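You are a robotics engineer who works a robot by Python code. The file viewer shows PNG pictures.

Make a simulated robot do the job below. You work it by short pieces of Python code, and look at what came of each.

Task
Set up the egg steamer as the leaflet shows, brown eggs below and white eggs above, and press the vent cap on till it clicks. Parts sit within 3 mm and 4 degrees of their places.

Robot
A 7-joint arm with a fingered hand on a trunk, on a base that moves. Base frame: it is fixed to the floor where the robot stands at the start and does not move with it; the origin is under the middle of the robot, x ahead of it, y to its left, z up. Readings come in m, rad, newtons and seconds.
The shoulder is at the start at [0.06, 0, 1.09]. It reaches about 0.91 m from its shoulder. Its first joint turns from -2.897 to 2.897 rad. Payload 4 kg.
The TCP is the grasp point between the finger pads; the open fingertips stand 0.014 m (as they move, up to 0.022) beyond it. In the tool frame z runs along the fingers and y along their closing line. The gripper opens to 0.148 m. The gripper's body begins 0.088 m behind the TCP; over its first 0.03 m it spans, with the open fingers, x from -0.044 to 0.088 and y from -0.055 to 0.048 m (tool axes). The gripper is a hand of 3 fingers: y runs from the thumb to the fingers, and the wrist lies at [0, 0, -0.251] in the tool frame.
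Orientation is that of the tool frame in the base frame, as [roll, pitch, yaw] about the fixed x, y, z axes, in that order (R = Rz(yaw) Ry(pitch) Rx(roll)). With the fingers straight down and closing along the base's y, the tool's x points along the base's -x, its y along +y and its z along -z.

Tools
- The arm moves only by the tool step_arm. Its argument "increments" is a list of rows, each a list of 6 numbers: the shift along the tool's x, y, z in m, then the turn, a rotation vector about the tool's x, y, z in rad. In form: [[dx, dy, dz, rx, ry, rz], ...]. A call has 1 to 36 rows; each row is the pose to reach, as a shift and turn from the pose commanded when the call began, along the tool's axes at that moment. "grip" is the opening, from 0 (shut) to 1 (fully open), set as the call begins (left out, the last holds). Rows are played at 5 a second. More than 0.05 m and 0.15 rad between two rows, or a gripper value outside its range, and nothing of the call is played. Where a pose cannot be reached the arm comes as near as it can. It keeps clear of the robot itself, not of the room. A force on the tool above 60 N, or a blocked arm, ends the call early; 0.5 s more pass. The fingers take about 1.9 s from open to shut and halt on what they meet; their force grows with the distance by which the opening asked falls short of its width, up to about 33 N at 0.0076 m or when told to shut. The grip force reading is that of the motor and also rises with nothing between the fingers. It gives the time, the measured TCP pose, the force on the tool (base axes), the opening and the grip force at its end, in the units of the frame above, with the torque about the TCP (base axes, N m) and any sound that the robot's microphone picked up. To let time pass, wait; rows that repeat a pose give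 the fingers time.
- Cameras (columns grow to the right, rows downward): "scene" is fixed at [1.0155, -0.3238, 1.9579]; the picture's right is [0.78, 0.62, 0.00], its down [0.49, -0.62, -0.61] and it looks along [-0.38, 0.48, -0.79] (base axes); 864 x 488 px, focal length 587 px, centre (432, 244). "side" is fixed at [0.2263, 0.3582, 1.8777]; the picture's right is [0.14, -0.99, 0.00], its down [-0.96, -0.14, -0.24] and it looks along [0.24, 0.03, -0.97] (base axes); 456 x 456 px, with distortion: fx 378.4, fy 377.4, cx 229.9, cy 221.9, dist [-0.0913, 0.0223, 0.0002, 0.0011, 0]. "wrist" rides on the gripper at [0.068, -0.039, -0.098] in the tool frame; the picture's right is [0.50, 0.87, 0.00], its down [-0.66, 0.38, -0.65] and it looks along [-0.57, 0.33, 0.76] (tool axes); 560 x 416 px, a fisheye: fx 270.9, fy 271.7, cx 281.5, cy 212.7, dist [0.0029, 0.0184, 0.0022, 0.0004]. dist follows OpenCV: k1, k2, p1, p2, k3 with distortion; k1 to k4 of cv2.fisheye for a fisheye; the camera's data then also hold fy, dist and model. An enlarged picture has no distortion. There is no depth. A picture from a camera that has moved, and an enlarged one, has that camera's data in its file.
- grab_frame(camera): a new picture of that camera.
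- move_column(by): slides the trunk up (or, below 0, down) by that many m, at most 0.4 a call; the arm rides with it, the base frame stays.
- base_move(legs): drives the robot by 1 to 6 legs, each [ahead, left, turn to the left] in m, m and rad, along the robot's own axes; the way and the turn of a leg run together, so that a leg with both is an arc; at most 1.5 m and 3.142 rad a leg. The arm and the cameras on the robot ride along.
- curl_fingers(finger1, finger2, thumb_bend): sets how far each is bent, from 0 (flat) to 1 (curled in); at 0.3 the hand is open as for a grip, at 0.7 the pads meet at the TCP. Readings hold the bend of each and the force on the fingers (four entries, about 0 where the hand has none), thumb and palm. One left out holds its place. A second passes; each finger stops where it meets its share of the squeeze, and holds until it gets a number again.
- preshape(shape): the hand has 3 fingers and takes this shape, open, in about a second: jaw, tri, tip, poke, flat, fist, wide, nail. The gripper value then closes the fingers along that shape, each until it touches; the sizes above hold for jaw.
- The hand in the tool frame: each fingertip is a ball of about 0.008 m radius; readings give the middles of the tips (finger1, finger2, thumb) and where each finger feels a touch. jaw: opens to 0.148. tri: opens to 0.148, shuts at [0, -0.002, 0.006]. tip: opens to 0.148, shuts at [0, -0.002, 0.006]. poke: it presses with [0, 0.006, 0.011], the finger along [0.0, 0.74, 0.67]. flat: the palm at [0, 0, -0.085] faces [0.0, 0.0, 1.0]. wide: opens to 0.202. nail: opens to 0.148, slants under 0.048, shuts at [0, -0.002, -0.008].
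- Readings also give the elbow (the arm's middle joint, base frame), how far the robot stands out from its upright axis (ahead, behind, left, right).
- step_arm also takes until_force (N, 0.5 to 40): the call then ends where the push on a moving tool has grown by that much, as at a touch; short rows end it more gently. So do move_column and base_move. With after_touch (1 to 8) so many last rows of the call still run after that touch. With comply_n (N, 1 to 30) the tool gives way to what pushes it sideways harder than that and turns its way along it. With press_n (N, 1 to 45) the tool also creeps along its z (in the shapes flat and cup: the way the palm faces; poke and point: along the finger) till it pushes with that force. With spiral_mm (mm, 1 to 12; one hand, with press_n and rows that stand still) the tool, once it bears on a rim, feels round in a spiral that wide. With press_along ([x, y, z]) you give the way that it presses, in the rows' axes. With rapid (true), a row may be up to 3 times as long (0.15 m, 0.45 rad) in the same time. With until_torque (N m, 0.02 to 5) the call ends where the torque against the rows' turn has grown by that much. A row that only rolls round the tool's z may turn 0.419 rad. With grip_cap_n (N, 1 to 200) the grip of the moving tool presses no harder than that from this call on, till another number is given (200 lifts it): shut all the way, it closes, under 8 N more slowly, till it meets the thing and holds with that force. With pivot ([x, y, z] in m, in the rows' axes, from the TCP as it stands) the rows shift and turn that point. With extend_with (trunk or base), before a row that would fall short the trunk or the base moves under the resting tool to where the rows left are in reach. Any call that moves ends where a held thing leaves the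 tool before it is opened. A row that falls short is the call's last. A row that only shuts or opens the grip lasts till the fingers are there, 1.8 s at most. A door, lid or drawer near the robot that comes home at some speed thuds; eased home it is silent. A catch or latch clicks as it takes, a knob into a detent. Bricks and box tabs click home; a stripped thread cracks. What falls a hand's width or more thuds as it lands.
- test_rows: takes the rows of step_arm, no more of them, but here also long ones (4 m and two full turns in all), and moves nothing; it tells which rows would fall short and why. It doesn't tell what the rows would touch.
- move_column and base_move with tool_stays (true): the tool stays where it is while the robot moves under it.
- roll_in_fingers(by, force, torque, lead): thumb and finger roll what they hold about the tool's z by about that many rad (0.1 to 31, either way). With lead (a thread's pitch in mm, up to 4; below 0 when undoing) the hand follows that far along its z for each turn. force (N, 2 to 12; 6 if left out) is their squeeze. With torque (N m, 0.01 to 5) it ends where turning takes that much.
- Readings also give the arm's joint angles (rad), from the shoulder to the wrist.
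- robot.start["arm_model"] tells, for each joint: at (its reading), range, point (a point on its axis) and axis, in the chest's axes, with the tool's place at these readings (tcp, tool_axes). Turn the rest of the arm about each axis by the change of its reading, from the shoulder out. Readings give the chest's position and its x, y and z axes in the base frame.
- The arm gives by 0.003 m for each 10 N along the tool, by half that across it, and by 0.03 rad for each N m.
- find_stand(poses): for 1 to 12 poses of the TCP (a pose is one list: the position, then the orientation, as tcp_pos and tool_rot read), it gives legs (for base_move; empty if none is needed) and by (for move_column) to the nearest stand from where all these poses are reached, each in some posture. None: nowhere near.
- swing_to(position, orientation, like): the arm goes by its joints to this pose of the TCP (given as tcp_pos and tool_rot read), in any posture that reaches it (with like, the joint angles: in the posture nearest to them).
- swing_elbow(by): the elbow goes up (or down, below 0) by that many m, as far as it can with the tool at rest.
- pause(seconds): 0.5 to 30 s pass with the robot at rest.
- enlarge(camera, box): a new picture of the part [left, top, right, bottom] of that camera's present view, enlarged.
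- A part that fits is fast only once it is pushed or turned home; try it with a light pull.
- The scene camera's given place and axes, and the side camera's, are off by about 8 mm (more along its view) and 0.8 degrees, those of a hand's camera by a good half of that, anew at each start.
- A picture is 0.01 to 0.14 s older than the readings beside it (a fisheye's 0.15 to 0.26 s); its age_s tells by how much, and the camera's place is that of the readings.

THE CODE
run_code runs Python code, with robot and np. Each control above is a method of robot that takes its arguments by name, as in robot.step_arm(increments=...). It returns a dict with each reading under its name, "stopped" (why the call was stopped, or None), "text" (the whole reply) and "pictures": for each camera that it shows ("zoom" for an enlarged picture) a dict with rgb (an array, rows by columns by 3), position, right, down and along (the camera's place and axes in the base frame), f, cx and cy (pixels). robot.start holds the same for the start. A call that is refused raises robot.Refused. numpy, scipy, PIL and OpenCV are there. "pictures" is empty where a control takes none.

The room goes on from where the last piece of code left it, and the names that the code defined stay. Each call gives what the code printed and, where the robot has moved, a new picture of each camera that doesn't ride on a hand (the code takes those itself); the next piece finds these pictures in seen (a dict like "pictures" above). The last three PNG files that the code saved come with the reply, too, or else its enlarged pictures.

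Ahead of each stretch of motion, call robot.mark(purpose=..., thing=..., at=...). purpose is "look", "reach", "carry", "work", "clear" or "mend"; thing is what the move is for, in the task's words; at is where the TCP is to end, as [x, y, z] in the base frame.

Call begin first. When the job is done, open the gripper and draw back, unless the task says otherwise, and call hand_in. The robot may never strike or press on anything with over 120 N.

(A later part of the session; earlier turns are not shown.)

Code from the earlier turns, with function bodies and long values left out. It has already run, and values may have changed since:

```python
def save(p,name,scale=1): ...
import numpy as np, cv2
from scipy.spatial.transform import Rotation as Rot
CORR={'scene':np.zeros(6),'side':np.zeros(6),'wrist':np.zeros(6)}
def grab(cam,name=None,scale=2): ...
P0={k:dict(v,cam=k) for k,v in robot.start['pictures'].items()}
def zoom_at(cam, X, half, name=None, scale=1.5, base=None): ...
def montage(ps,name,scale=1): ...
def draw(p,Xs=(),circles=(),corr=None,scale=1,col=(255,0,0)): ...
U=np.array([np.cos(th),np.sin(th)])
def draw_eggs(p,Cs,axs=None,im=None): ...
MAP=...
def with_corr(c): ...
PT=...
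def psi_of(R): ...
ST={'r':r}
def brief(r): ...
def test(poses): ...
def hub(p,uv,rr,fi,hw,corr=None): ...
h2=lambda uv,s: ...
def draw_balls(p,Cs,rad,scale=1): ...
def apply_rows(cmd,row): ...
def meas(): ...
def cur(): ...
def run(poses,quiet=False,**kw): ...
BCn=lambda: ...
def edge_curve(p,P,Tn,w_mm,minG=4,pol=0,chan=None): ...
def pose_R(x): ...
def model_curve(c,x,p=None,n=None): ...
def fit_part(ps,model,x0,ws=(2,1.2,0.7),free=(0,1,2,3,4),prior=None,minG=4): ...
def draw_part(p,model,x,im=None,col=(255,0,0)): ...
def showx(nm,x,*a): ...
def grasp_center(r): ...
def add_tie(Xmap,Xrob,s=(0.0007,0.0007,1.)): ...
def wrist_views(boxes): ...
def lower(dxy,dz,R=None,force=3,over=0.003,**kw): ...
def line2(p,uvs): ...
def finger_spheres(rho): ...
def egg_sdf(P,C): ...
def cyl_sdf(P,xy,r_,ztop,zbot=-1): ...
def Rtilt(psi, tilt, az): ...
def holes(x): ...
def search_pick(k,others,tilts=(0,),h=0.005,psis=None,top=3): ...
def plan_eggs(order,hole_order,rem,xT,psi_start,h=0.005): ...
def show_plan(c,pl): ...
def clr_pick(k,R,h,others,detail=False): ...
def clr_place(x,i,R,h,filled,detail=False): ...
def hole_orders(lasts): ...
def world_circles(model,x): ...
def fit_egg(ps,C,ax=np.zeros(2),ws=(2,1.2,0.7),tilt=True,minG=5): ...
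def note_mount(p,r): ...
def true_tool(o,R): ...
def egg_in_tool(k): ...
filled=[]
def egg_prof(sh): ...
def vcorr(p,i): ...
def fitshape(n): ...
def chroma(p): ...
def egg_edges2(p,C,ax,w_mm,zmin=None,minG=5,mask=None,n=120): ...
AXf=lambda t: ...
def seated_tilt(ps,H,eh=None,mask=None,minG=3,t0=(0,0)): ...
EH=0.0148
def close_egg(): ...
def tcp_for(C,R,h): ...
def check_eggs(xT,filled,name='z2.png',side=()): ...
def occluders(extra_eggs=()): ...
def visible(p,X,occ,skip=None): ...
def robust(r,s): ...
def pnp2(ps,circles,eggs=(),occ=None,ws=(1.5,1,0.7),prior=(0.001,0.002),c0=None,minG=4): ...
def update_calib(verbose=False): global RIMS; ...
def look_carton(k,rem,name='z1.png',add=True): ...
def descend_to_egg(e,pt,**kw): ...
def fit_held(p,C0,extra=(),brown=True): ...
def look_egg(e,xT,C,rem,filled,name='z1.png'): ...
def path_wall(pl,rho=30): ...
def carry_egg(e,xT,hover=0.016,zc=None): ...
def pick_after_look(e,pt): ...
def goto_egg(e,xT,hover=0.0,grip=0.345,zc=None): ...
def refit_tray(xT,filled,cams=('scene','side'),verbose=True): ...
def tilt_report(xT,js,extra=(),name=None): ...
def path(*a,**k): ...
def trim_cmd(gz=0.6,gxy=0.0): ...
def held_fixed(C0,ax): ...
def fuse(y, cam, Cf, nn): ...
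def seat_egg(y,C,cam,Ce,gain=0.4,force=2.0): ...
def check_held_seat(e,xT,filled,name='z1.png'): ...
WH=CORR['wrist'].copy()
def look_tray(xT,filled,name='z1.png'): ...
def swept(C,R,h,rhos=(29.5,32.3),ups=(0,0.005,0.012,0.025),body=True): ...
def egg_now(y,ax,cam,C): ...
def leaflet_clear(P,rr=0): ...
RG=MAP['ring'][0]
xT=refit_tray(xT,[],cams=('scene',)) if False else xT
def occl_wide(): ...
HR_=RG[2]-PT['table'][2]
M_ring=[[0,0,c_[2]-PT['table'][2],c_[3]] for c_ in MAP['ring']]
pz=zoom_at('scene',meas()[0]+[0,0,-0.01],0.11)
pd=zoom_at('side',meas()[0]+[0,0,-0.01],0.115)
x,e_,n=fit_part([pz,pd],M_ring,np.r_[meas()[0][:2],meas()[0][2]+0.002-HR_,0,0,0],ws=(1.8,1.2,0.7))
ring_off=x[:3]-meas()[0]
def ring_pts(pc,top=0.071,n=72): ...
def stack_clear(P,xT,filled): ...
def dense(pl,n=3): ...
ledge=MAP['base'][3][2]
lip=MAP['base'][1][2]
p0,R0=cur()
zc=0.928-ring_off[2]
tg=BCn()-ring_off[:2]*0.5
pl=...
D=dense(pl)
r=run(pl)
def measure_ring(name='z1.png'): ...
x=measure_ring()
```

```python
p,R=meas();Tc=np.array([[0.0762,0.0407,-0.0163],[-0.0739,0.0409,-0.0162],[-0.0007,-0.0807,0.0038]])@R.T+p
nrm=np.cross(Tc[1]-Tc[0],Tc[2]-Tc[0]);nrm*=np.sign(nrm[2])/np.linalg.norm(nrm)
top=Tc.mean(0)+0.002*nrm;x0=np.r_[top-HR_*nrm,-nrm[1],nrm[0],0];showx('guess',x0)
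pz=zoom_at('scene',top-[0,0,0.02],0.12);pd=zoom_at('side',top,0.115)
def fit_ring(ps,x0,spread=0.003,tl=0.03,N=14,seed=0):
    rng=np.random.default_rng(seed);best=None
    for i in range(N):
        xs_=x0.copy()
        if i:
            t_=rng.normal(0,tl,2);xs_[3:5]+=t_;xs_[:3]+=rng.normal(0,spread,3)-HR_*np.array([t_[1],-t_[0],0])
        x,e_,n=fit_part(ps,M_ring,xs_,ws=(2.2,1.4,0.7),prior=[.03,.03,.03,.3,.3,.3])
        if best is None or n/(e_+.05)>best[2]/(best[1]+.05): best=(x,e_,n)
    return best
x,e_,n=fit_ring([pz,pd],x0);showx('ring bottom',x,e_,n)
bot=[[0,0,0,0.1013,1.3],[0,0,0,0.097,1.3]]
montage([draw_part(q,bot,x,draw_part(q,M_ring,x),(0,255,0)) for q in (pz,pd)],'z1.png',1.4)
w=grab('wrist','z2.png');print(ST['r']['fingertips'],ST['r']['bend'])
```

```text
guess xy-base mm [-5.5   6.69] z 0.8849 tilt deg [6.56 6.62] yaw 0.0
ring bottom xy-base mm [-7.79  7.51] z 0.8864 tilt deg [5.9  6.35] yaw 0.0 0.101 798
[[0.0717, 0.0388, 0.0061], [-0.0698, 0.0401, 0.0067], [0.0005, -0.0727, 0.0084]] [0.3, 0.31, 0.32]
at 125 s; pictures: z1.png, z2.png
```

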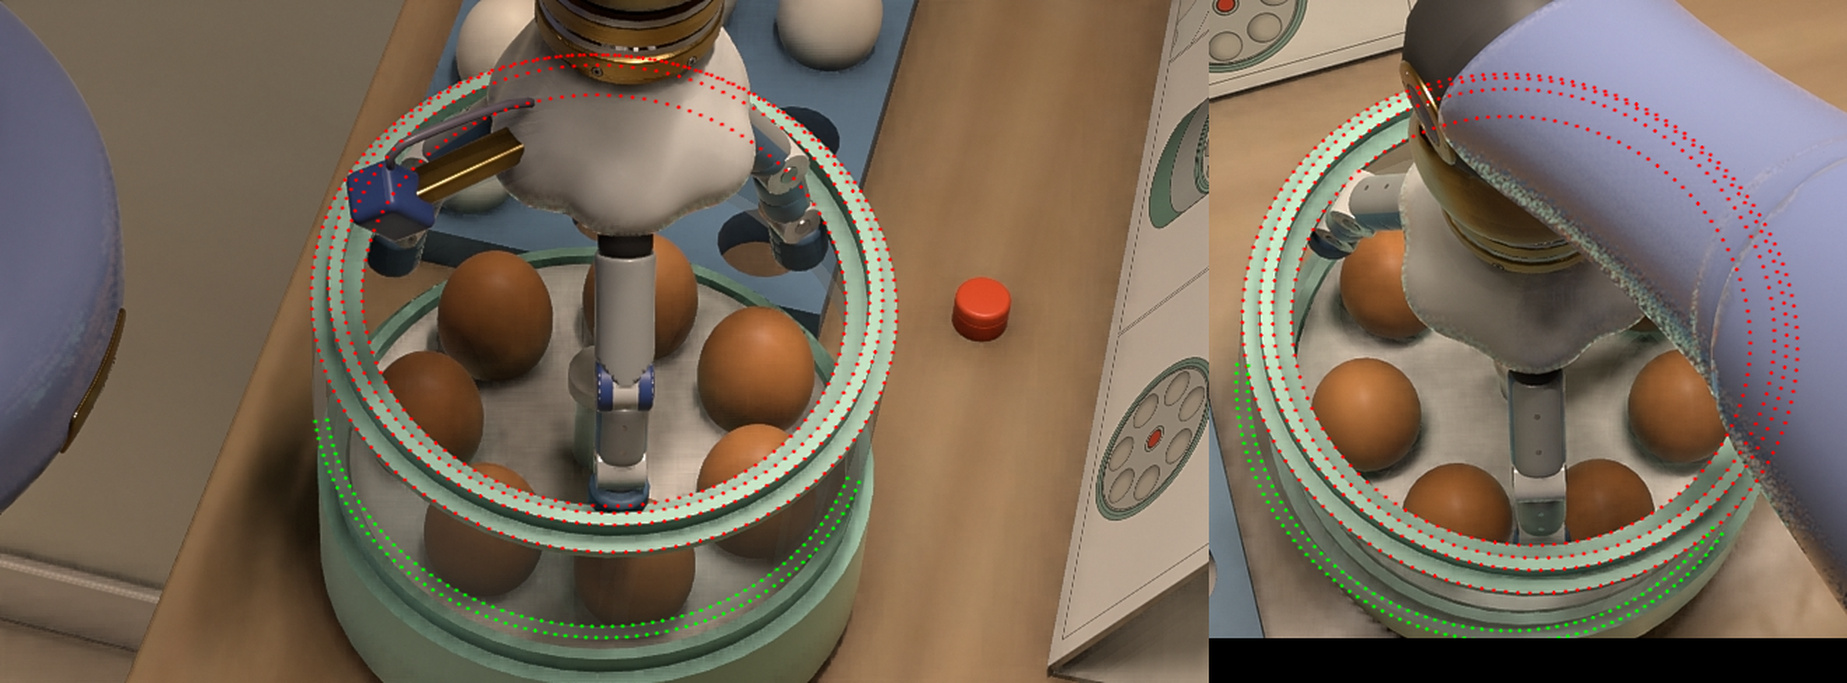

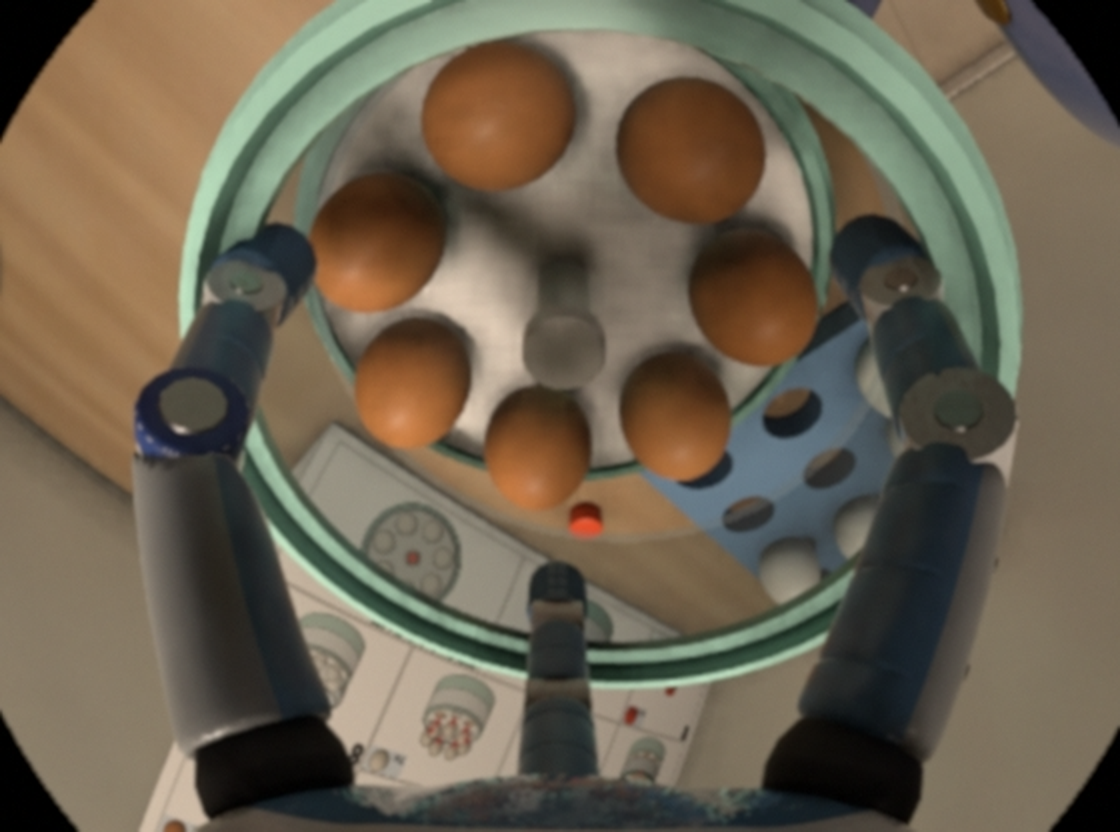

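```python
p,R=meas();Rr=pose_R(x);pr=x[:3].copy()
tipsT=np.array(ST['r']['fingertips'])
def hand_for(pr_new,Rr_new): 
    D_=Rr_new@Rr.T;return pr_new+D_@(p-pr),D_@R
Es=[holes(xT)[j]+[0,0,EH] for j in range(7)]
for dy in range(-16,17,2):
    ph,Rh=hand_for(np.r_[BCn(),ledge],Rot.from_rotvec([0,0,np.radians(dy)]).as_matrix())
    out=[]
    for rho in (None,0.078,0.075,0.072,0.069):
        t_=tipsT.copy()
        if rho: t_[:,:2]*=(rho/np.linalg.norm(t_[:,:2],axis=1))[:,None];t_[:,2]=0.006
        P=t_@Rh.T+ph;out.append((np.min([egg_sdf(P,C_) for C_ in Es],0)*1000-8.3).round(1))
    print(dy,*out)
print('tips in ring frame',[(round(np.hypot(*q[:2])*1000,1),round((q[2]-HR_)*1000,1)) for q in (tipsT@R.T+p-pr)@Rr])
```

```text
-16 [-1.5 -3.8 13.9] [-3.3 -5.  18.4] [-4.7 -6.6 16.6] [-5.6 -8.8 14.8] [-6.3 -9.  13.2]
-14 [ 0.2 -5.2 12.2] [-1.6 -6.5 16.8] [-2.8 -8.8 14.9] [-3.8 -9.7 13.2] [ -4.4 -10.5  11.6]
-12 [ 2.  -6.3 10.6] [ 0.3 -7.4 15.2] [-1.  -9.6 13.3] [ -1.9 -11.   11.5] [ -2.5 -12.    9.9]
-10 [ 3.9 -7.1  9. ] [ 2.2 -8.8 13.7] [  1.  -10.6  11.8] [ -0.  -12.2  10. ] [ -0.7 -13.4   8.4]
-8 [ 5.8 -8.8  7.5] [ 4.1 -9.4 12.3] [  2.9 -11.5  10.4] [  2.  -13.2   8.6] [  1.3 -14.5   7. ]
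-6 [ 7.7 -8.4  6.1] [ 6.1 -9.8 11.1] [  4.9 -11.9   9.1] [  3.9 -13.8   7.3] [  3.2 -15.2   5.6]
-4 [ 7.5 -8.4  4.9] [ 5.6 -9.9  9.9] [  4.2 -12.    7.9] [  2.9 -13.9   6.1] [  2.  -15.5   4.4]
-2 [ 5.6 -8.7  3.8] [ 3.6 -9.5  8.9] [  2.2 -11.7   6.9] [  1.  -13.6   5. ] [ -0.  -15.1   3.3]
0 [ 3.7 -7.2  2.8] [ 1.7 -8.9  8.1] [  0.3 -10.9   6. ] [ -1.  -12.8   4.1] [ -1.9 -14.3   2.4]
2 [ 1.8 -6.4  2. ] [-0.2 -9.1  7.4] [ -1.7 -10.    5.3] [ -2.9 -11.7   3.4] [ -3.8 -13.1   1.6]
4 [ 0.  -5.4  1.5] [-2.  -6.7  6.9] [-3.5 -8.7  4.8] [ -4.8 -10.4   2.8] [ -5.6 -11.7   1.1]
6 [-1.7 -4.   1.2] [-3.8 -5.3  6.6] [-5.4 -7.1  4.5] [-6.6 -8.9  2.5] [ -7.4 -10.1   0.8]
8 [-3.3 -2.6  1.1] [-5.5 -3.9  6.5] [-7.1 -5.6  4.4] [-9.1 -7.   2.4] [-9.3 -8.6  0.6]
10 [-4.8 -1.   1.2] [-6.9 -2.1  6.6] [-9.2 -3.9  4.5] [-10.2  -5.4   2.5] [-11.1  -6.5   0.8]
12 [-6.2  0.7  1.5] [-8.6 -0.5  6.9] [-10.3  -2.1   4.8] [-11.7  -3.6   2.9] [-12.7  -4.7   1.1]
14 [-7.1  2.5  2.1] [-9.8  1.4  7.4] [-11.6  -0.3   5.3] [-13.2  -1.7   3.4] [-14.2  -2.9   1.7]
16 [-8.7  4.4  2.9] [-10.7   3.3   8. ] [-12.7   1.6   6. ] [-14.4   0.2   4.2] [-15.5  -0.9   2.5]
tips in ring frame [(np.float64(77.3), np.float64(-24.8)), (np.float64(79.0), np.float64(-24.9)), (np.float64(78.0), np.float64(-10.0))]
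at 125 s; pictures: none, as the robot has not moved
```

```python
def tip_clear(dy,h,rho=None,tilt=0):
    Rn=Rot.from_rotvec([0,0,np.radians(dy)]).as_matrix()@Rot.from_rotvec(tilt*np.r_[x[3:5],0]).as_matrix()
    ph,Rh=hand_for(np.r_[BCn(),ledge+h],Rn);t_=tipsT.copy()
    if rho: t_[:,:2]*=(rho/np.linalg.norm(t_[:,:2],axis=1))[:,None];t_[:,2]=0.006
    P=t_@Rh.T+ph;return np.min([egg_sdf(P,C_) for C_ in Es],0)*1000-8.0
def hmin(dy,rho,m=2.0):
    for h in np.arange(0,0.03,0.0005):
        if tip_clear(dy,h,rho).min()>=m: return h*1000
for dy in list(range(-24,-12,1))+list(range(3,14,1)): print(dy,[hmin(dy,rho) for rho in (None,0.079,0.076,0.073)])
q=(tipsT@R.T+p-pr)@Rr;print(np.degrees(np.arctan2(q[:,1],q[:,0])),np.degrees(xT[5]))
```

```text
-24 [np.float64(13.5), np.float64(15.0), np.float64(16.5), np.float64(17.0)]
-23 [np.float64(13.000000000000002), np.float64(14.5), np.float64(16.0), np.float64(16.5)]
-22 [np.float64(12.5), np.float64(14.0), np.float64(15.5), np.float64(16.0)]
-21 [np.float64(11.5), np.float64(13.5), np.float64(14.5), np.float64(15.5)]
-20 [np.float64(11.0), np.float64(12.5), np.float64(14.0), np.float64(15.0)]
-19 [np.float64(10.0), np.float64(11.5), np.float64(13.000000000000002), np.float64(14.0)]
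-18 [np.float64(9.000000000000002), np.float64(10.5), np.float64(12.5), np.float64(13.5)]
-17 [np.float64(9.000000000000002), np.float64(9.5), np.float64(11.5), np.float64(12.5)]
-16 [np.float64(10.0), np.float64(10.5), np.float64(12.0), np.float64(13.5)]
-15 [np.float64(11.0), np.float64(11.5), np.float64(13.000000000000002), np.float64(14.0)]
-14 [np.float64(11.5), np.float64(12.0), np.float64(13.5), np.float64(15.0)]
-13 [np.float64(12.5), np.float64(12.5), np.float64(14.0), np.float64(15.5)]
3 [np.float64(12.5), np.float64(13.000000000000002), np.float64(14.5), np.float64(16.0)]
4 [np.float64(12.0), np.float64(12.0), np.float64(14.0), np.float64(15.5)]
5 [np.float64(11.0), np.float64(11.5), np.float64(13.5), np.float64(15.0)]
6 [np.float64(10.0), np.float64(10.5), np.float64(12.5), np.float64(14.0)]
7 [np.float64(9.5), np.float64(10.0), np.float64(12.0), np.float64(13.5)]
8 [np.float64(9.5), np.float64(11.0), np.float64(13.000000000000002), np.float64(14.5)]
9 [np.float64(10.5), np.float64(12.0), np.float64(14.0), np.float64(15.0)]
10 [np.float64(11.5), np.float64(13.000000000000002), np.float64(14.5), np.float64(15.5)]
11 [np.float64(12.0), np.float64(13.5), np.float64(15.0), np.float64(16.0)]
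12 [np.float64(13.000000000000002), np.float64(14.5), np.float64(16.0), np.float64(17.0)]
13 [np.float64(13.5), np.float64(15.0), np.float64(16.5), np.float64(17.0)]
[-164.22195836   66.07489838  -48.48594183] 10.496654068936866
at 125 s; pictures: none, as the robot has not moved
```

```python
vw=wrist_views([[140,5,420,265]])
Es=[holes(xT)[j]+[0,0,EH] for j in range(7)]
best=None
for d in [0,-0.002,0.002]:
    c,e1,n1=pnp2(vw,MAP['base'][1:3],Es,occl_wide(),ws=(1.5,1,0.7),c0=CORR['wrist']+[0,d,0,0,0,0],prior=(0.002,0.003))
    if best is None or n1/(e1+0.05)>best[2]/(best[1]+0.05): best=(c,e1,n1)
c=best[0];print((c-WH)*1000,best[1:])
with with_corr(c):
    for j in range(7): print(j,*seated_tilt(vw,holes(xT)[j])[:4])
    save(draw_eggs(vw[0],Es,im=draw(vw[0],circles=MAP['base'][1:3])),'z1.png',2)
pz=zoom_at('scene',np.r_[BCn(),0.85],0.11)
xb,e_,n=fit_part([pz],[[0,0,MAP['base'][4][2]-0.85,MAP['base'][4][3],1.3]],np.r_[BCn(),0.85,0,0,0],free=(0,1));showx('base',xb,e_,n)
a=P0['scene']['rgb'].astype(int);b=grab('scene')['rgb'].astype(int)
save(np.hstack([a[60:290,500:660],b[60:290,500:660],np.clip(np.abs(a-b)[60:290,500:660]*4,0,255)]).astype(np.uint8),'z2.png',3)
```

```text
[-0.31513635 -0.04209157  0.78168746 -2.40034129  0.67355206 -0.064563  ] (0.10749044340946978, 421)
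0 [-1.   1.2] [-0.05  0.01 -0.29  0.03] [80] 0.07
1 [-0.7 -0.6] [ 0.07 -0.01  0.12  0.  ] [77] 0.111
2 [-3.1 -0.4] [ 0.01 -0.02 -0.54  0.05] [76] 0.083
3 [-2.3 -1.8] [ 0.03 -0.01 -0.65  0.04] [77] 0.06
4 [-2.3  0.7] [-0.03 -0.05 -0.03  0.01] [120] 0.052
5 [0.1 0.6] [-0.08 -0.01 -0.05  0.01] [108] 0.075
6 [1.1 2.7] [-0.37  0.   -0.1  -0.01] [76] 0.062
base xy-base mm [-0.02  0.13] z 0.85 tilt deg [0. 0.] yaw 0.0 0.084 68
at 125 s; pictures: z1.png, z2.png
```

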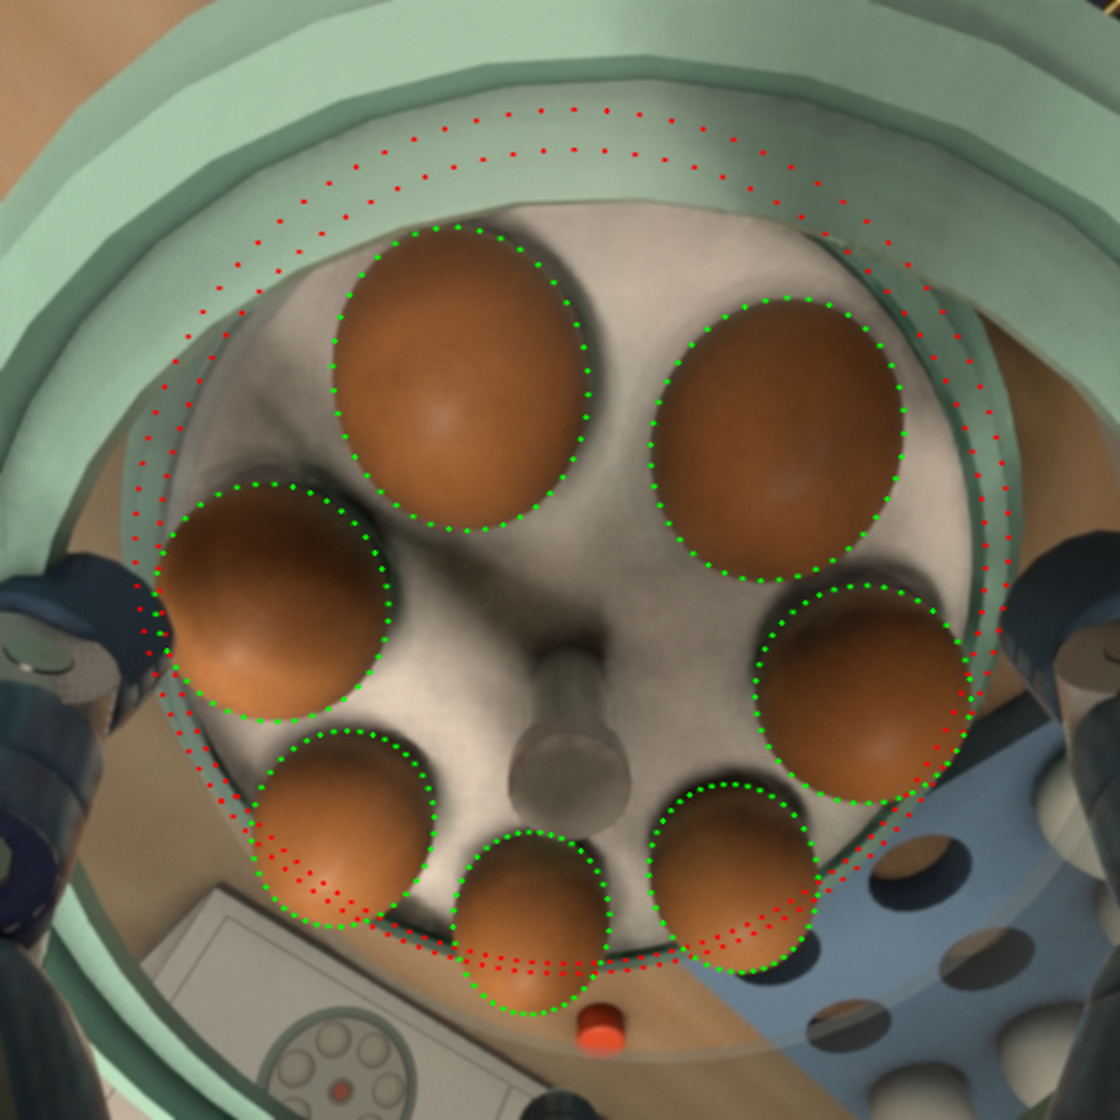

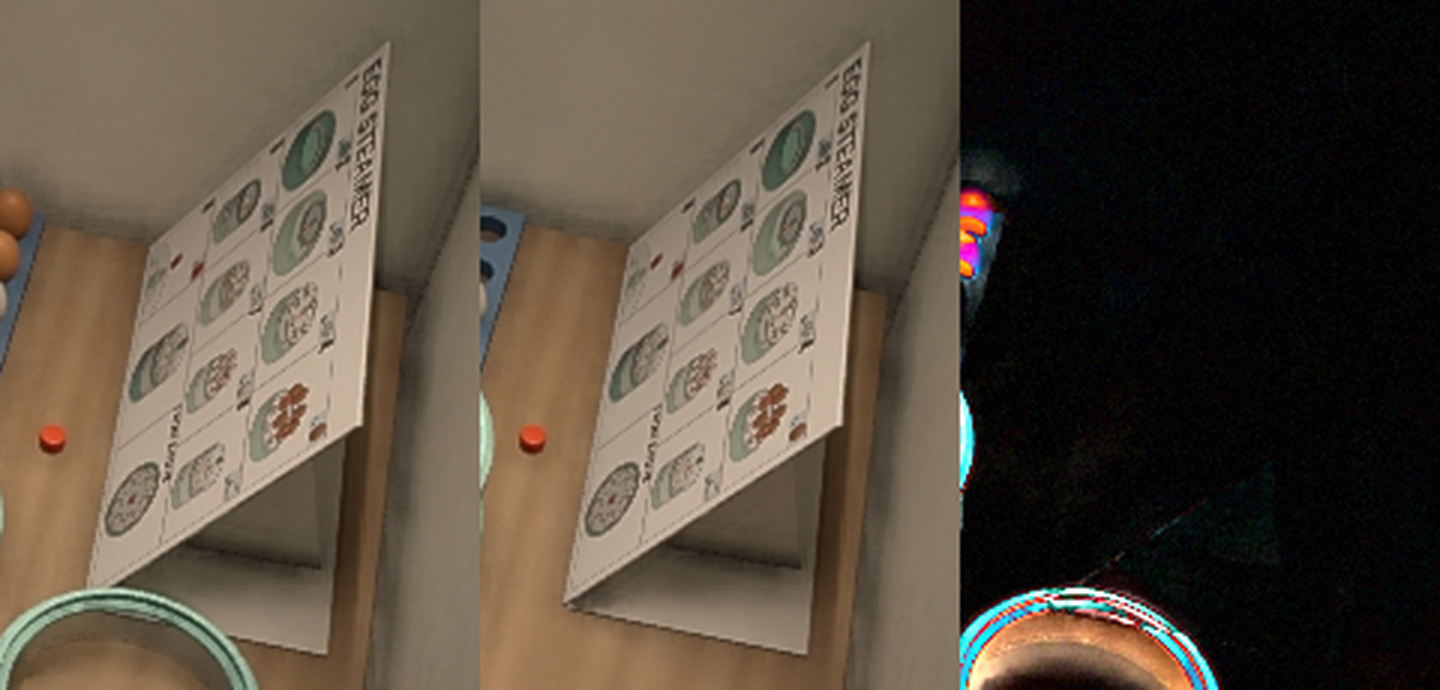

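```python
lean=np.arctan2(-x[3],x[4]);tau0=np.hypot(x[3],x[4]);print(np.degrees([lean,tau0]))
def ring_pose(dy,tau,h0):
    Rn=Rot.from_rotvec([0,0,np.radians(dy)]).as_matrix()@Rot.from_rotvec(np.r_[x[3:5],0]*np.radians(tau)/tau0).as_matrix()
    return np.r_[BCn(),ledge+h0+0.1013*np.sin(np.radians(tau))],Rn
def tipc(dy,tau,h0,rho=None):
    ph,Rh=hand_for(*ring_pose(dy,tau,h0));t_=tipsT.copy()
    if rho: t_[:,:2]*=(rho/np.linalg.norm(t_[:,:2],axis=1))[:,None];t_[:,2]=0.006
    P=t_@Rh.T+ph;return (np.min([egg_sdf(P,C_) for C_ in Es],0)*1000-8.0).round(1)
for tau in (4,5,6):
    for dy in (-18,-17,-16):
        print(tau,dy,[tipc(dy,tau,0,rho) for rho in (None,0.079,0.076,0.073)])
```

```text
[-42.89157795   8.67199602]
4 -18 [array([ 3.1,  3.5, 18.2]), array([ 2.1,  3.3, 23.3]), array([ 1. ,  2.1, 21.5]), array([ 0.3,  1.1, 19.7])]
4 -17 [array([ 3.8,  2.8, 17.5]), array([ 2.8,  2.5, 22.8]), array([ 1.8,  1.3, 20.9]), array([ 1. ,  0.4, 19.1])]
4 -16 [array([ 4.6,  2.1, 16.7]), array([ 3.6,  1.8, 22. ]), array([ 2.6,  0.6, 20.1]), array([ 1.8, -0.4, 18.2])]
5 -18 [array([ 4.8,  5.1, 18.9]), array([ 3.9,  4.9, 24. ]), array([ 2.9,  3.8, 22.2]), array([ 2.2,  3. , 20.4])]
5 -17 [array([ 5.6,  4.4, 18.1]), array([ 4.6,  4.2, 23.4]), array([ 3.7,  3.1, 21.5]), array([ 3. ,  2.2, 19.7])]
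5 -16 [array([ 6.3,  3.7, 17.3]), array([ 5.4,  3.5, 22.6]), array([ 4.4,  2.3, 20.7]), array([ 3.8,  1.5, 18.8])]
6 -18 [array([ 6.7,  6.8, 19.6]), array([ 5.8,  6.6, 24.7]), array([ 4.9,  5.6, 22.8]), array([ 4.3,  4.8, 21.1])]
6 -17 [array([ 7.3,  6.1, 18.7]), array([ 6.5,  5.9, 24. ]), array([ 5.6,  4.8, 22.1]), array([ 5. ,  4.1, 20.3])]
6 -16 [array([ 8.1,  5.4, 17.9]), array([ 7.2,  5.2, 23.2]), array([ 6.3,  4.1, 21.3]), array([ 5.7,  3.4, 19.4])]
at 125 s; pictures: none, as the robot has not moved
```

```python
robot.mark(purpose='mend',thing='ring',at=list(map(float,hand_for(*ring_pose(-17.5,5,0))[0])))
def move_ring_to(pr_new,Rr_new,n,**kw):
    """pr,Rr: measured ring pose now; moves the commanded hand by the same rigid motion"""
    pc,Rc=cur();rv=Rot.from_matrix(Rr_new@Rr.T).as_rotvec();pl=[]
    for t_ in np.linspace(0,1,n+1)[1:]:
        s_=t_*t_*(3-2*t_);D_=Rot.from_rotvec(s_*rv).as_matrix()
        pl.append((pr+s_*(pr_new-pr)+D_@(pc-pr),D_@Rc))
    return run(pl,**kw)
pn,Rn=ring_pose(-17.5,5,0.0108)
r=move_ring_to(pn,Rn,7)
def x_of(pn,Rn):
    ax=Rn[:,2];return np.r_[pn,-np.arcsin(ax[1]),np.arcsin(ax[0]),0]
def ring_now(x0,N=6,name='z1.png'):
    global x,pr,Rr,p,R,tipsT
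    top=x0[:3]+[0,0,HR_];pz=zoom_at('scene',top-[0,0,0.025],0.12);pd=zoom_at('side',top,0.115)
    x,e_,n=fit_ring([pz,pd],x0,spread=0.0015,tl=0.02,N=N);pr=x[:3].copy();Rr=pose_R(x);p,R=meas();tipsT=np.array(ST['r']['fingertips'])
    ta=np.hypot(x[3],x[4]);showx('ring bottom',x,e_,n,'tilt',np.degrees(ta).round(2),'lean az',np.degrees(np.arctan2(-x[3],x[4])).round(0),'low point over ledge mm',round((x[2]-0.1013*np.sin(ta)-ledge)*1000,1))
    P=tipsT@R.T+p;print('tip clearance',(np.min([egg_sdf(P,C_) for C_ in Es],0)*1000-8).round(1))
    if name: montage([draw_part(q,bot,x,draw_part(q,M_ring,x),(0,255,0)) for q in (pz,pd)],name,1.4)
    return pz
pz=ring_now(x_of(pn,Rn))
```

```text
t=126.8 tcp=[0.5181, 0.3814, 0.9285] rot=[-3.074, 0.0, -2.733] F=[0.2, 0.3, -1.4] open=0.1453 gf=0.0 ff=[14.5, 22.4, 0.0, 0.0, 24.2, 0.0] stop=None
   touch: [[0.0755, 0.0423, -0.0158], [-0.0749, 0.0412, -0.0157], [0.0012, -0.0803, 0.0038]]
   joints allow a turn about the tool's z of: [5.411, -2.618]
   err mm [0.3 0.3 0.4] mrad [-6.  5.  6.]
ring bottom xy-base mm [1.   0.78] z 0.8782 tilt deg [4.4  2.05] yaw 0.0 0.106 732 tilt 4.85 lean az -65.0 low point over ledge mm 11.2
tip clearance [13.1 16.  26.1]
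at 127 s; pictures: scene, side, z1.png
```

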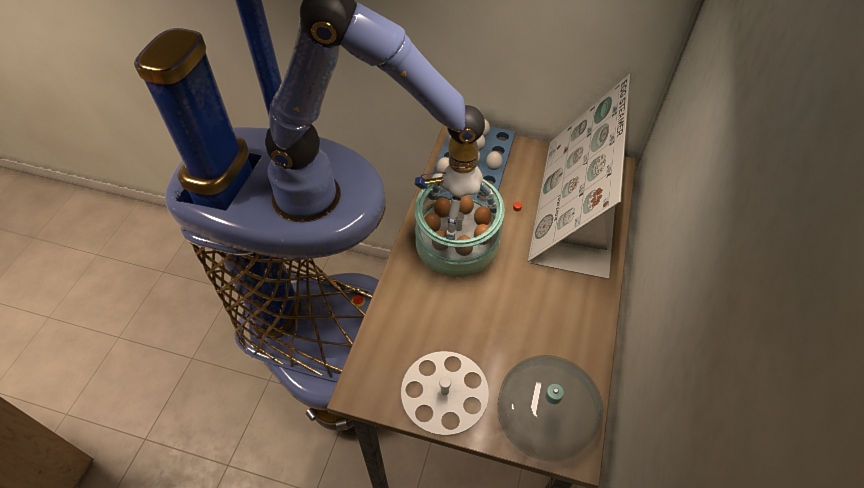

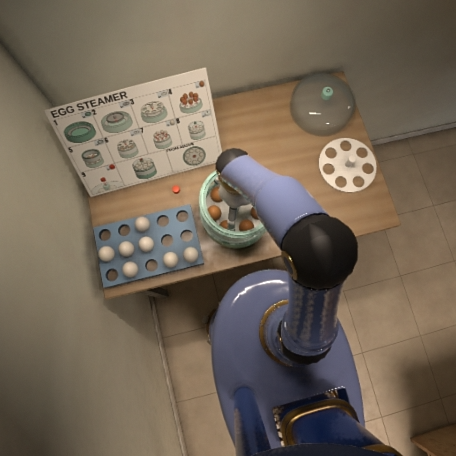

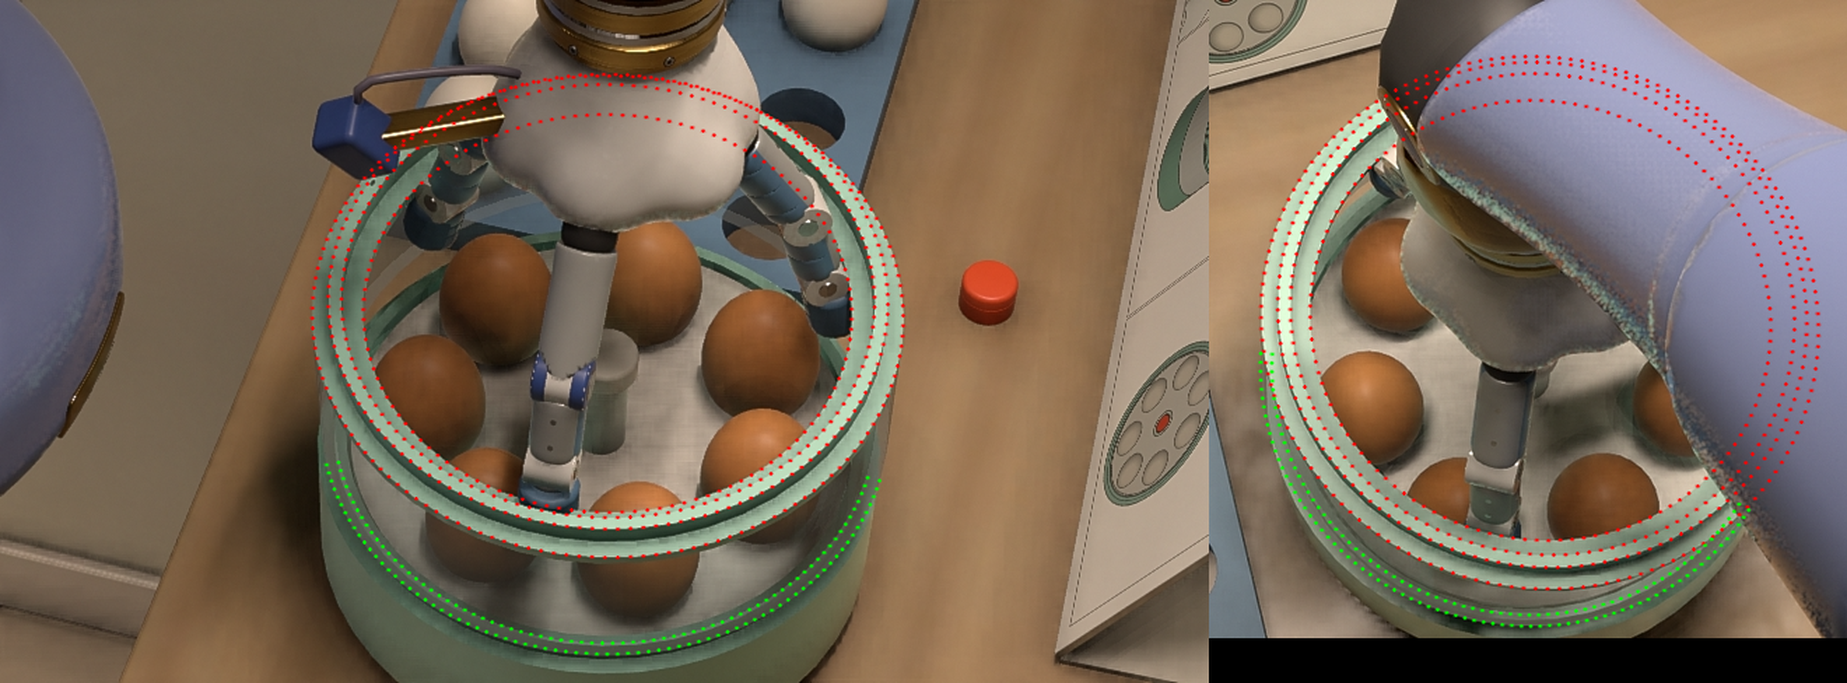

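```python
import inspect
print(x, pr, ledge, lip, BCn())
```

```text
[0.51406288 0.38940172 0.87820745 0.07672193 0.03578463 0.        ] [0.51406288 0.38940172 0.87820745] 0.858414982911318 0.8664550432746181 [0.51306753 0.3886245 ]
at 127 s; pictures: none, as the robot has not moved
```

```python
pz=ring_now(x)
print(BCn()-x[:2], ST['r']['text'])
```

```text
ring bottom xy-base mm [0.96 0.8 ] z 0.8783 tilt deg [4.42 2.06] yaw 0.0 0.114 738 tilt 4.88 lean az -65.0 low point over ledge mm 11.2
tip clearance [13.1 16.  26.1]
[-0.00095964 -0.00079636] t: 126.8
tcp_pos: [0.5181, 0.3814, 0.9285]
tool_rot: [-3.074, 0.0, -2.733]
wrist_force: [0.2, 0.3, -1.4]
wrist_torque: [-0.01, -0.02, -0.03]
opening: 0.1453
grasp_force: 0.0
shape: jaw
bend: [0.3, 0.3, 0.32]
finger forces: [14.5, 22.4, 0.0, 0.0, 24.2, 0.0]
fingertips: [[0.0717, 0.0405, 0.0062], [-0.0728, 0.0399, 0.0052], [0.0005, -0.0727, 0.0084]]
touch: [[0.0755, 0.0423, -0.0158], [-0.0749, 0.0412, -0.0157], [0.0012, -0.0803, 0.0038]]
joint angles: [0.017, 0.283, 0.206, 2.169, -0.187, 0.717, -1.26]
elbow: [0.3222, 0.2582, 1.4028]
joints allow a turn about the tool's z of: [5.411, -2.618]
trunk travel left (down, up): [-0.525, 0.065]
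robot x, y, heading: [0.1484, 0.1761, 0.396]
stands out: [0.501, 0.337, 0.342, 0.303]
chest position: [0.1506, 0.1806, 1.0899]
chest axes: [[0.9223, 0.3865, -0.0001], [-0.3865, 0.9223, -0.0001], [0.0001, 0.0001, 1.0]]
at 127 s; pictures: z1.png
```

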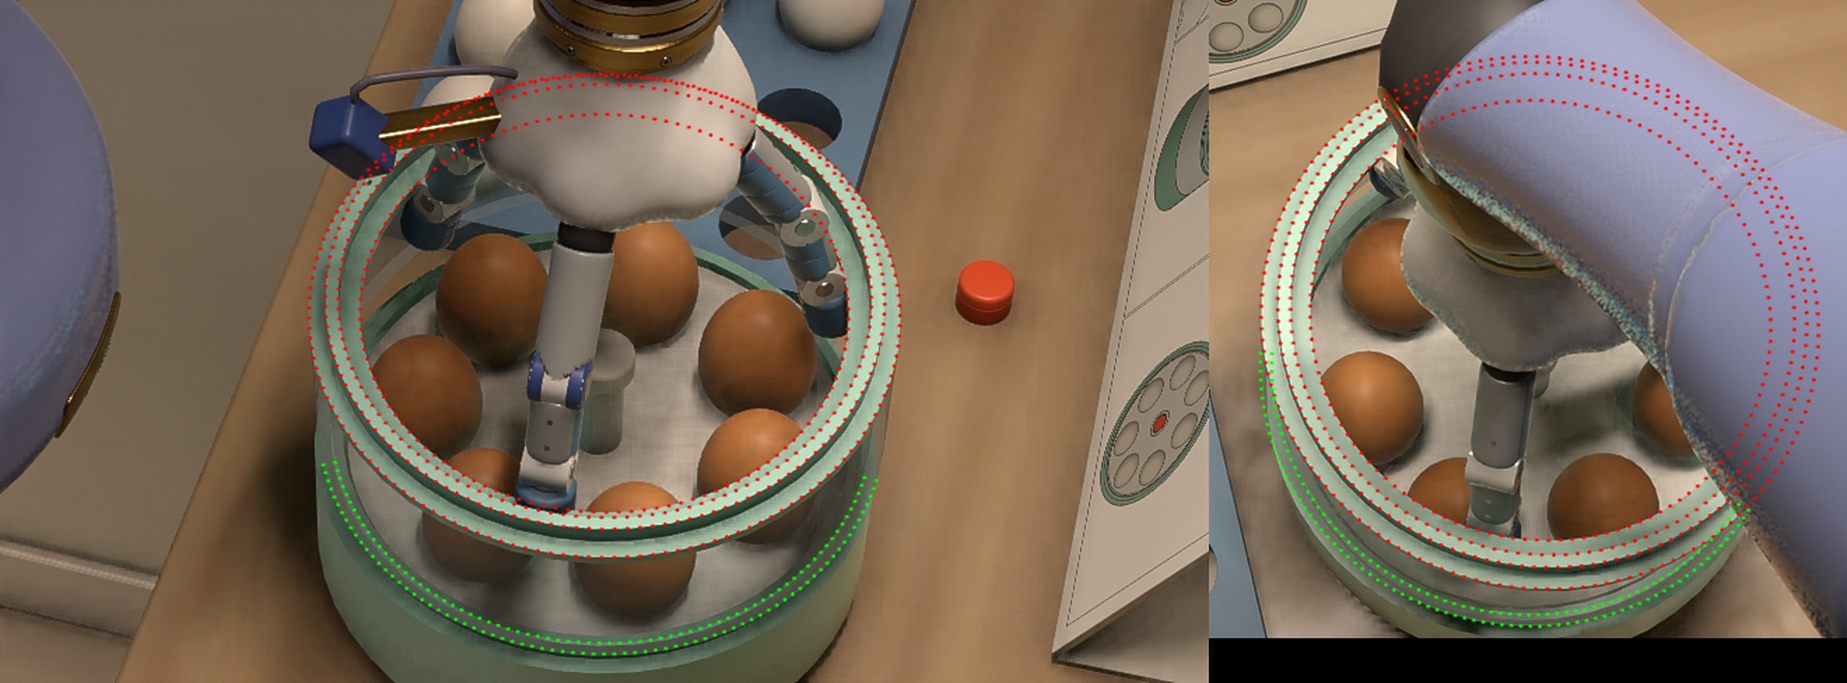

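```python
d_=BCn()-x[:2]
robot.mark(purpose='carry',thing='ring',at=list(cur()[0]+np.r_[d_,-0.011]))
r=lower(d_,-0.0105,force=3,over=0.0005)
x0=x.copy();x0[:2]+=d_;x0[2]-=0.011
pz=ring_now(x0);print(r['text'])
```

```text
t=128.1 tcp=[0.5175, 0.3811, 0.9165] rot=[-3.074, 0.0, -2.733] F=[-0.2, 0.1, -1.1] open=0.1447 gf=0.2 ff=[19.0, 20.8, 0.0, 0.1, 26.6, 0.0] stop=None
   touch: [[0.0736, 0.0413, -0.0163], [-0.0723, 0.0425, -0.0158], [0.0006, -0.0815, 0.0036]]
   joints allow a turn about the tool's z of: [5.411, -2.618]
   err mm [ 0.7  0.8 -0.6] mrad [-6.  5.  6.]
ring bottom xy-base mm [ 0.33 -1.74] z 0.8672 tilt deg [3.66 2.13] yaw 0.0 0.105 735 tilt 4.23 lean az -60.0 low point over ledge mm 1.3
tip clearance [ 3.9  4.  20.1]
t: 128.1
tcp_pos: [0.5175, 0.3811, 0.9165]
tool_rot: [-3.074, 0.0, -2.733]
wrist_force: [-0.2, 0.1, -1.1]
wrist_torque: [0.01, 0.06, 0.02]
opening: 0.1447
grasp_force: 0.2
shape: jaw
bend: [0.31, 0.3, 0.32]
finger forces: [19.0, 20.8, 0.0, 0.1, 26.6, 0.0]
fingertips: [[0.0696, 0.0387, 0.0062], [-0.07, 0.0413, 0.0062], [0.0006, -0.0739, 0.0069]]
touch: [[0.0736, 0.0413, -0.0163], [-0.0723, 0.0425, -0.0158], [0.0006, -0.0815, 0.0036]]
joint angles: [0.014, 0.304, 0.201, 2.183, -0.199, 0.684, -1.248]
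elbow: [0.3277, 0.2596, 1.397]
joints allow a turn about the tool's z of: [5.411, -2.618]
trunk travel left (down, up): [-0.525, 0.065]
robot x, y, heading: [0.1484, 0.1761, 0.396]
stands out: [0.498, 0.337, 0.342, 0.303]
chest position: [0.1506, 0.1806, 1.0899]
chest axes: [[0.9223, 0.3865, -0.0002], [-0.3865, 0.9223, -0.0001], [0.0001, 0.0002, 1.0]]
at 128 s; pictures: scene, side, z1.png
```

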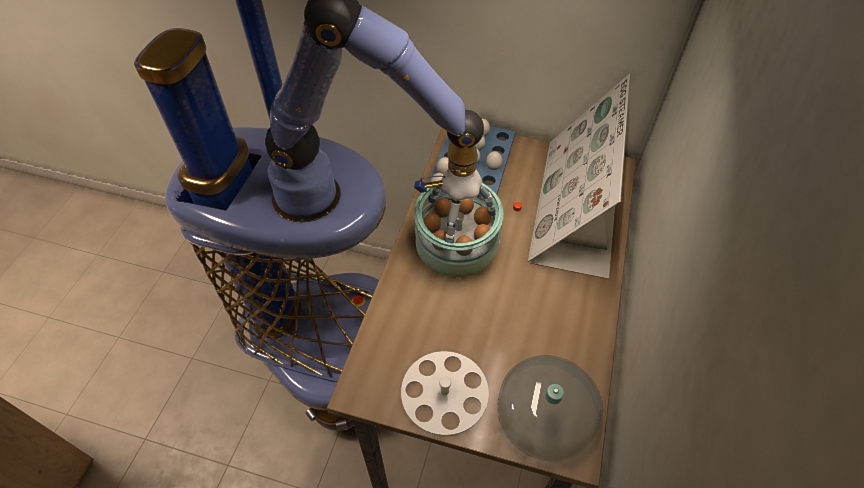

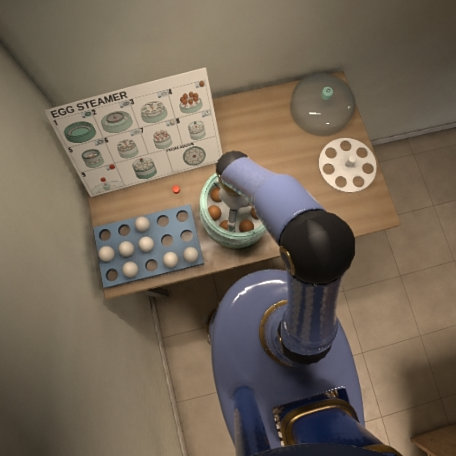

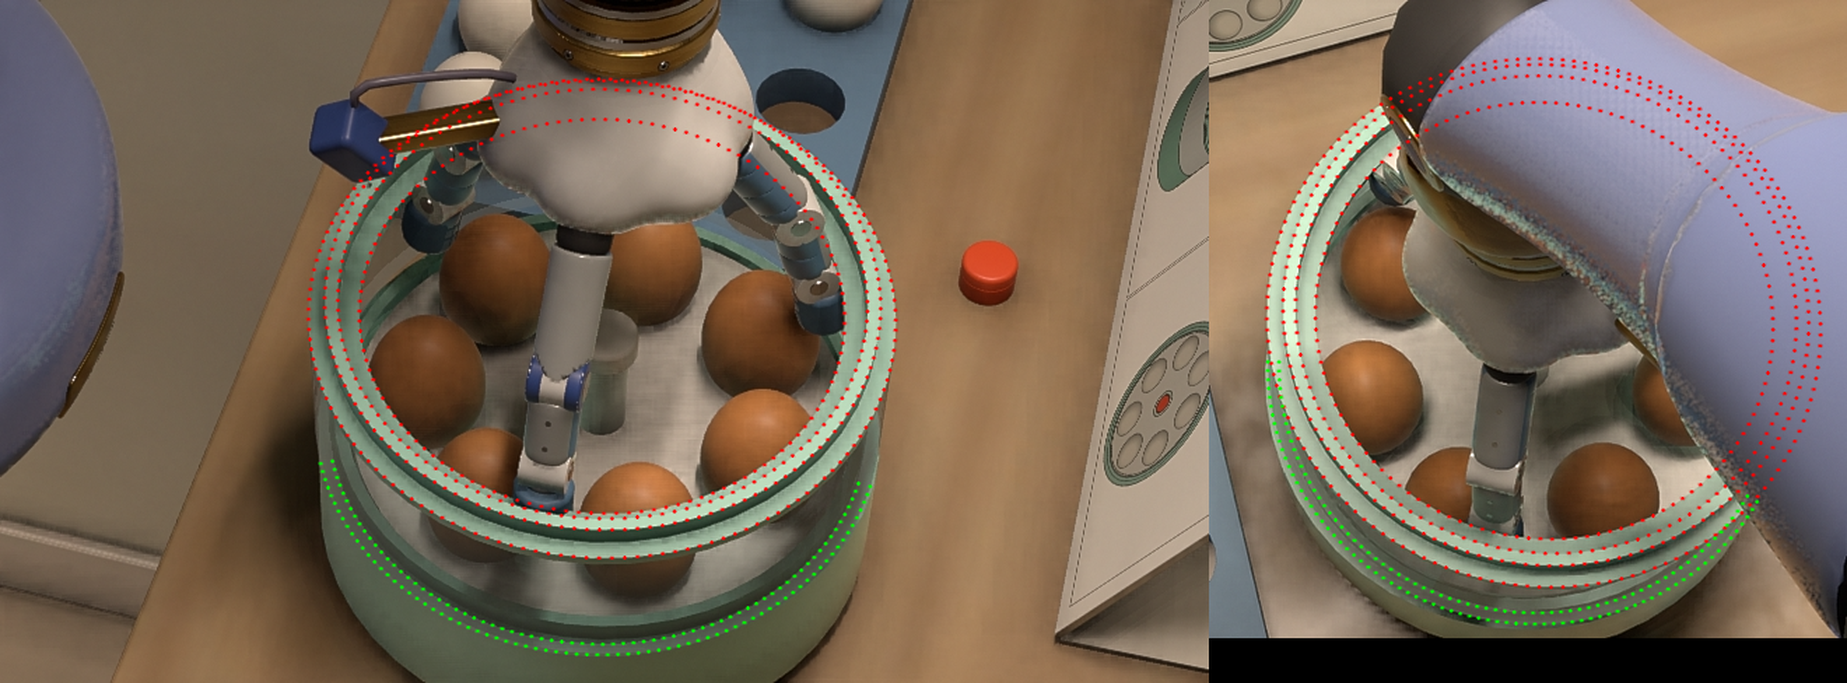

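```python
p0,R0=cur()
robot.mark(purpose='carry',thing='ring',at=list(p0+[-0.0006,0.0024,0]))
r=run([(p0+np.array([-0.0006,0.0024,0])*s_,R0) for s_ in (0.5,1,1)],grip=0.96)
x0=x.copy();x0[:2]+=[-0.0005,0.002]
pz=ring_now(x0);print(r['text'])
```

```text
t=129.3 tcp=[0.5178, 0.3813, 0.9186] rot=[-3.074, 0.0, -2.733] F=[1.1, -2.0, -0.5] open=0.1358 gf=0.2 ff=[4.6, 4.3, 0.0, 0.0, 1.6, 0.1] stop=stopped in row 3: the held thing left the tool; the commanded pose is now the measured one
   touch: [[0.0722, 0.042, -0.0153], [-0.0732, 0.0425, -0.0131], [-0.0048, -0.0837, 0.0071]]
   joints allow a turn about the tool's z of: [5.411, -2.618]
   stopped in row 3: the held thing left the tool; the commanded pose is now the measured one
   err mm [ 1.6 -1.4  1.5] mrad [-6.  5.  6.]
ring bottom xy-base mm [ 2.46 -3.95] z 0.8644 tilt deg [3.34 2.23] yaw 0.0 0.104 718 tilt 4.01 lean az -56.0 low point over ledge mm -1.1
tip clearance [ 1.5  2.7 22.6]
t: 129.3
tcp_pos: [0.5178, 0.3813, 0.9186]
tool_rot: [-3.074, 0.0, -2.733]
wrist_force: [1.1, -2.0, -0.5]
wrist_torque: [0.0, -0.03, 0.01]
opening: 0.1358
grasp_force: 0.2
shape: jaw
bend: [0.34, 0.33, 0.34]
finger forces: [4.6, 4.3, 0.0, 0.0, 1.6, 0.1]
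fingertips: [[0.0646, 0.0383, 0.0072], [-0.0658, 0.0388, 0.0076], [-0.0005, -0.0768, 0.0068]]
touch: [[0.0722, 0.042, -0.0153], [-0.0732, 0.0425, -0.0131], [-0.0048, -0.0837, 0.0071]]
joint angles: [0.012, 0.302, 0.202, 2.18, -0.199, 0.688, -1.246]
elbow: [0.3283, 0.2589, 1.4024]
joints allow a turn about the tool's z of: [5.411, -2.618]
trunk travel left (down, up): [-0.525, 0.065]
robot x, y, heading: [0.1484, 0.176, 0.396]
stands out: [0.495, 0.337, 0.341, 0.303]
chest position: [0.1507, 0.1804, 1.0899]
chest axes: [[0.9224, 0.3863, -0.0001], [-0.3863, 0.9224, 0.0001], [0.0001, -0.0001, 1.0]]
stopped in row 3: the held thing left the tool; the commanded pose is now the measured one
at 129 s; pictures: scene, side, z1.png
```

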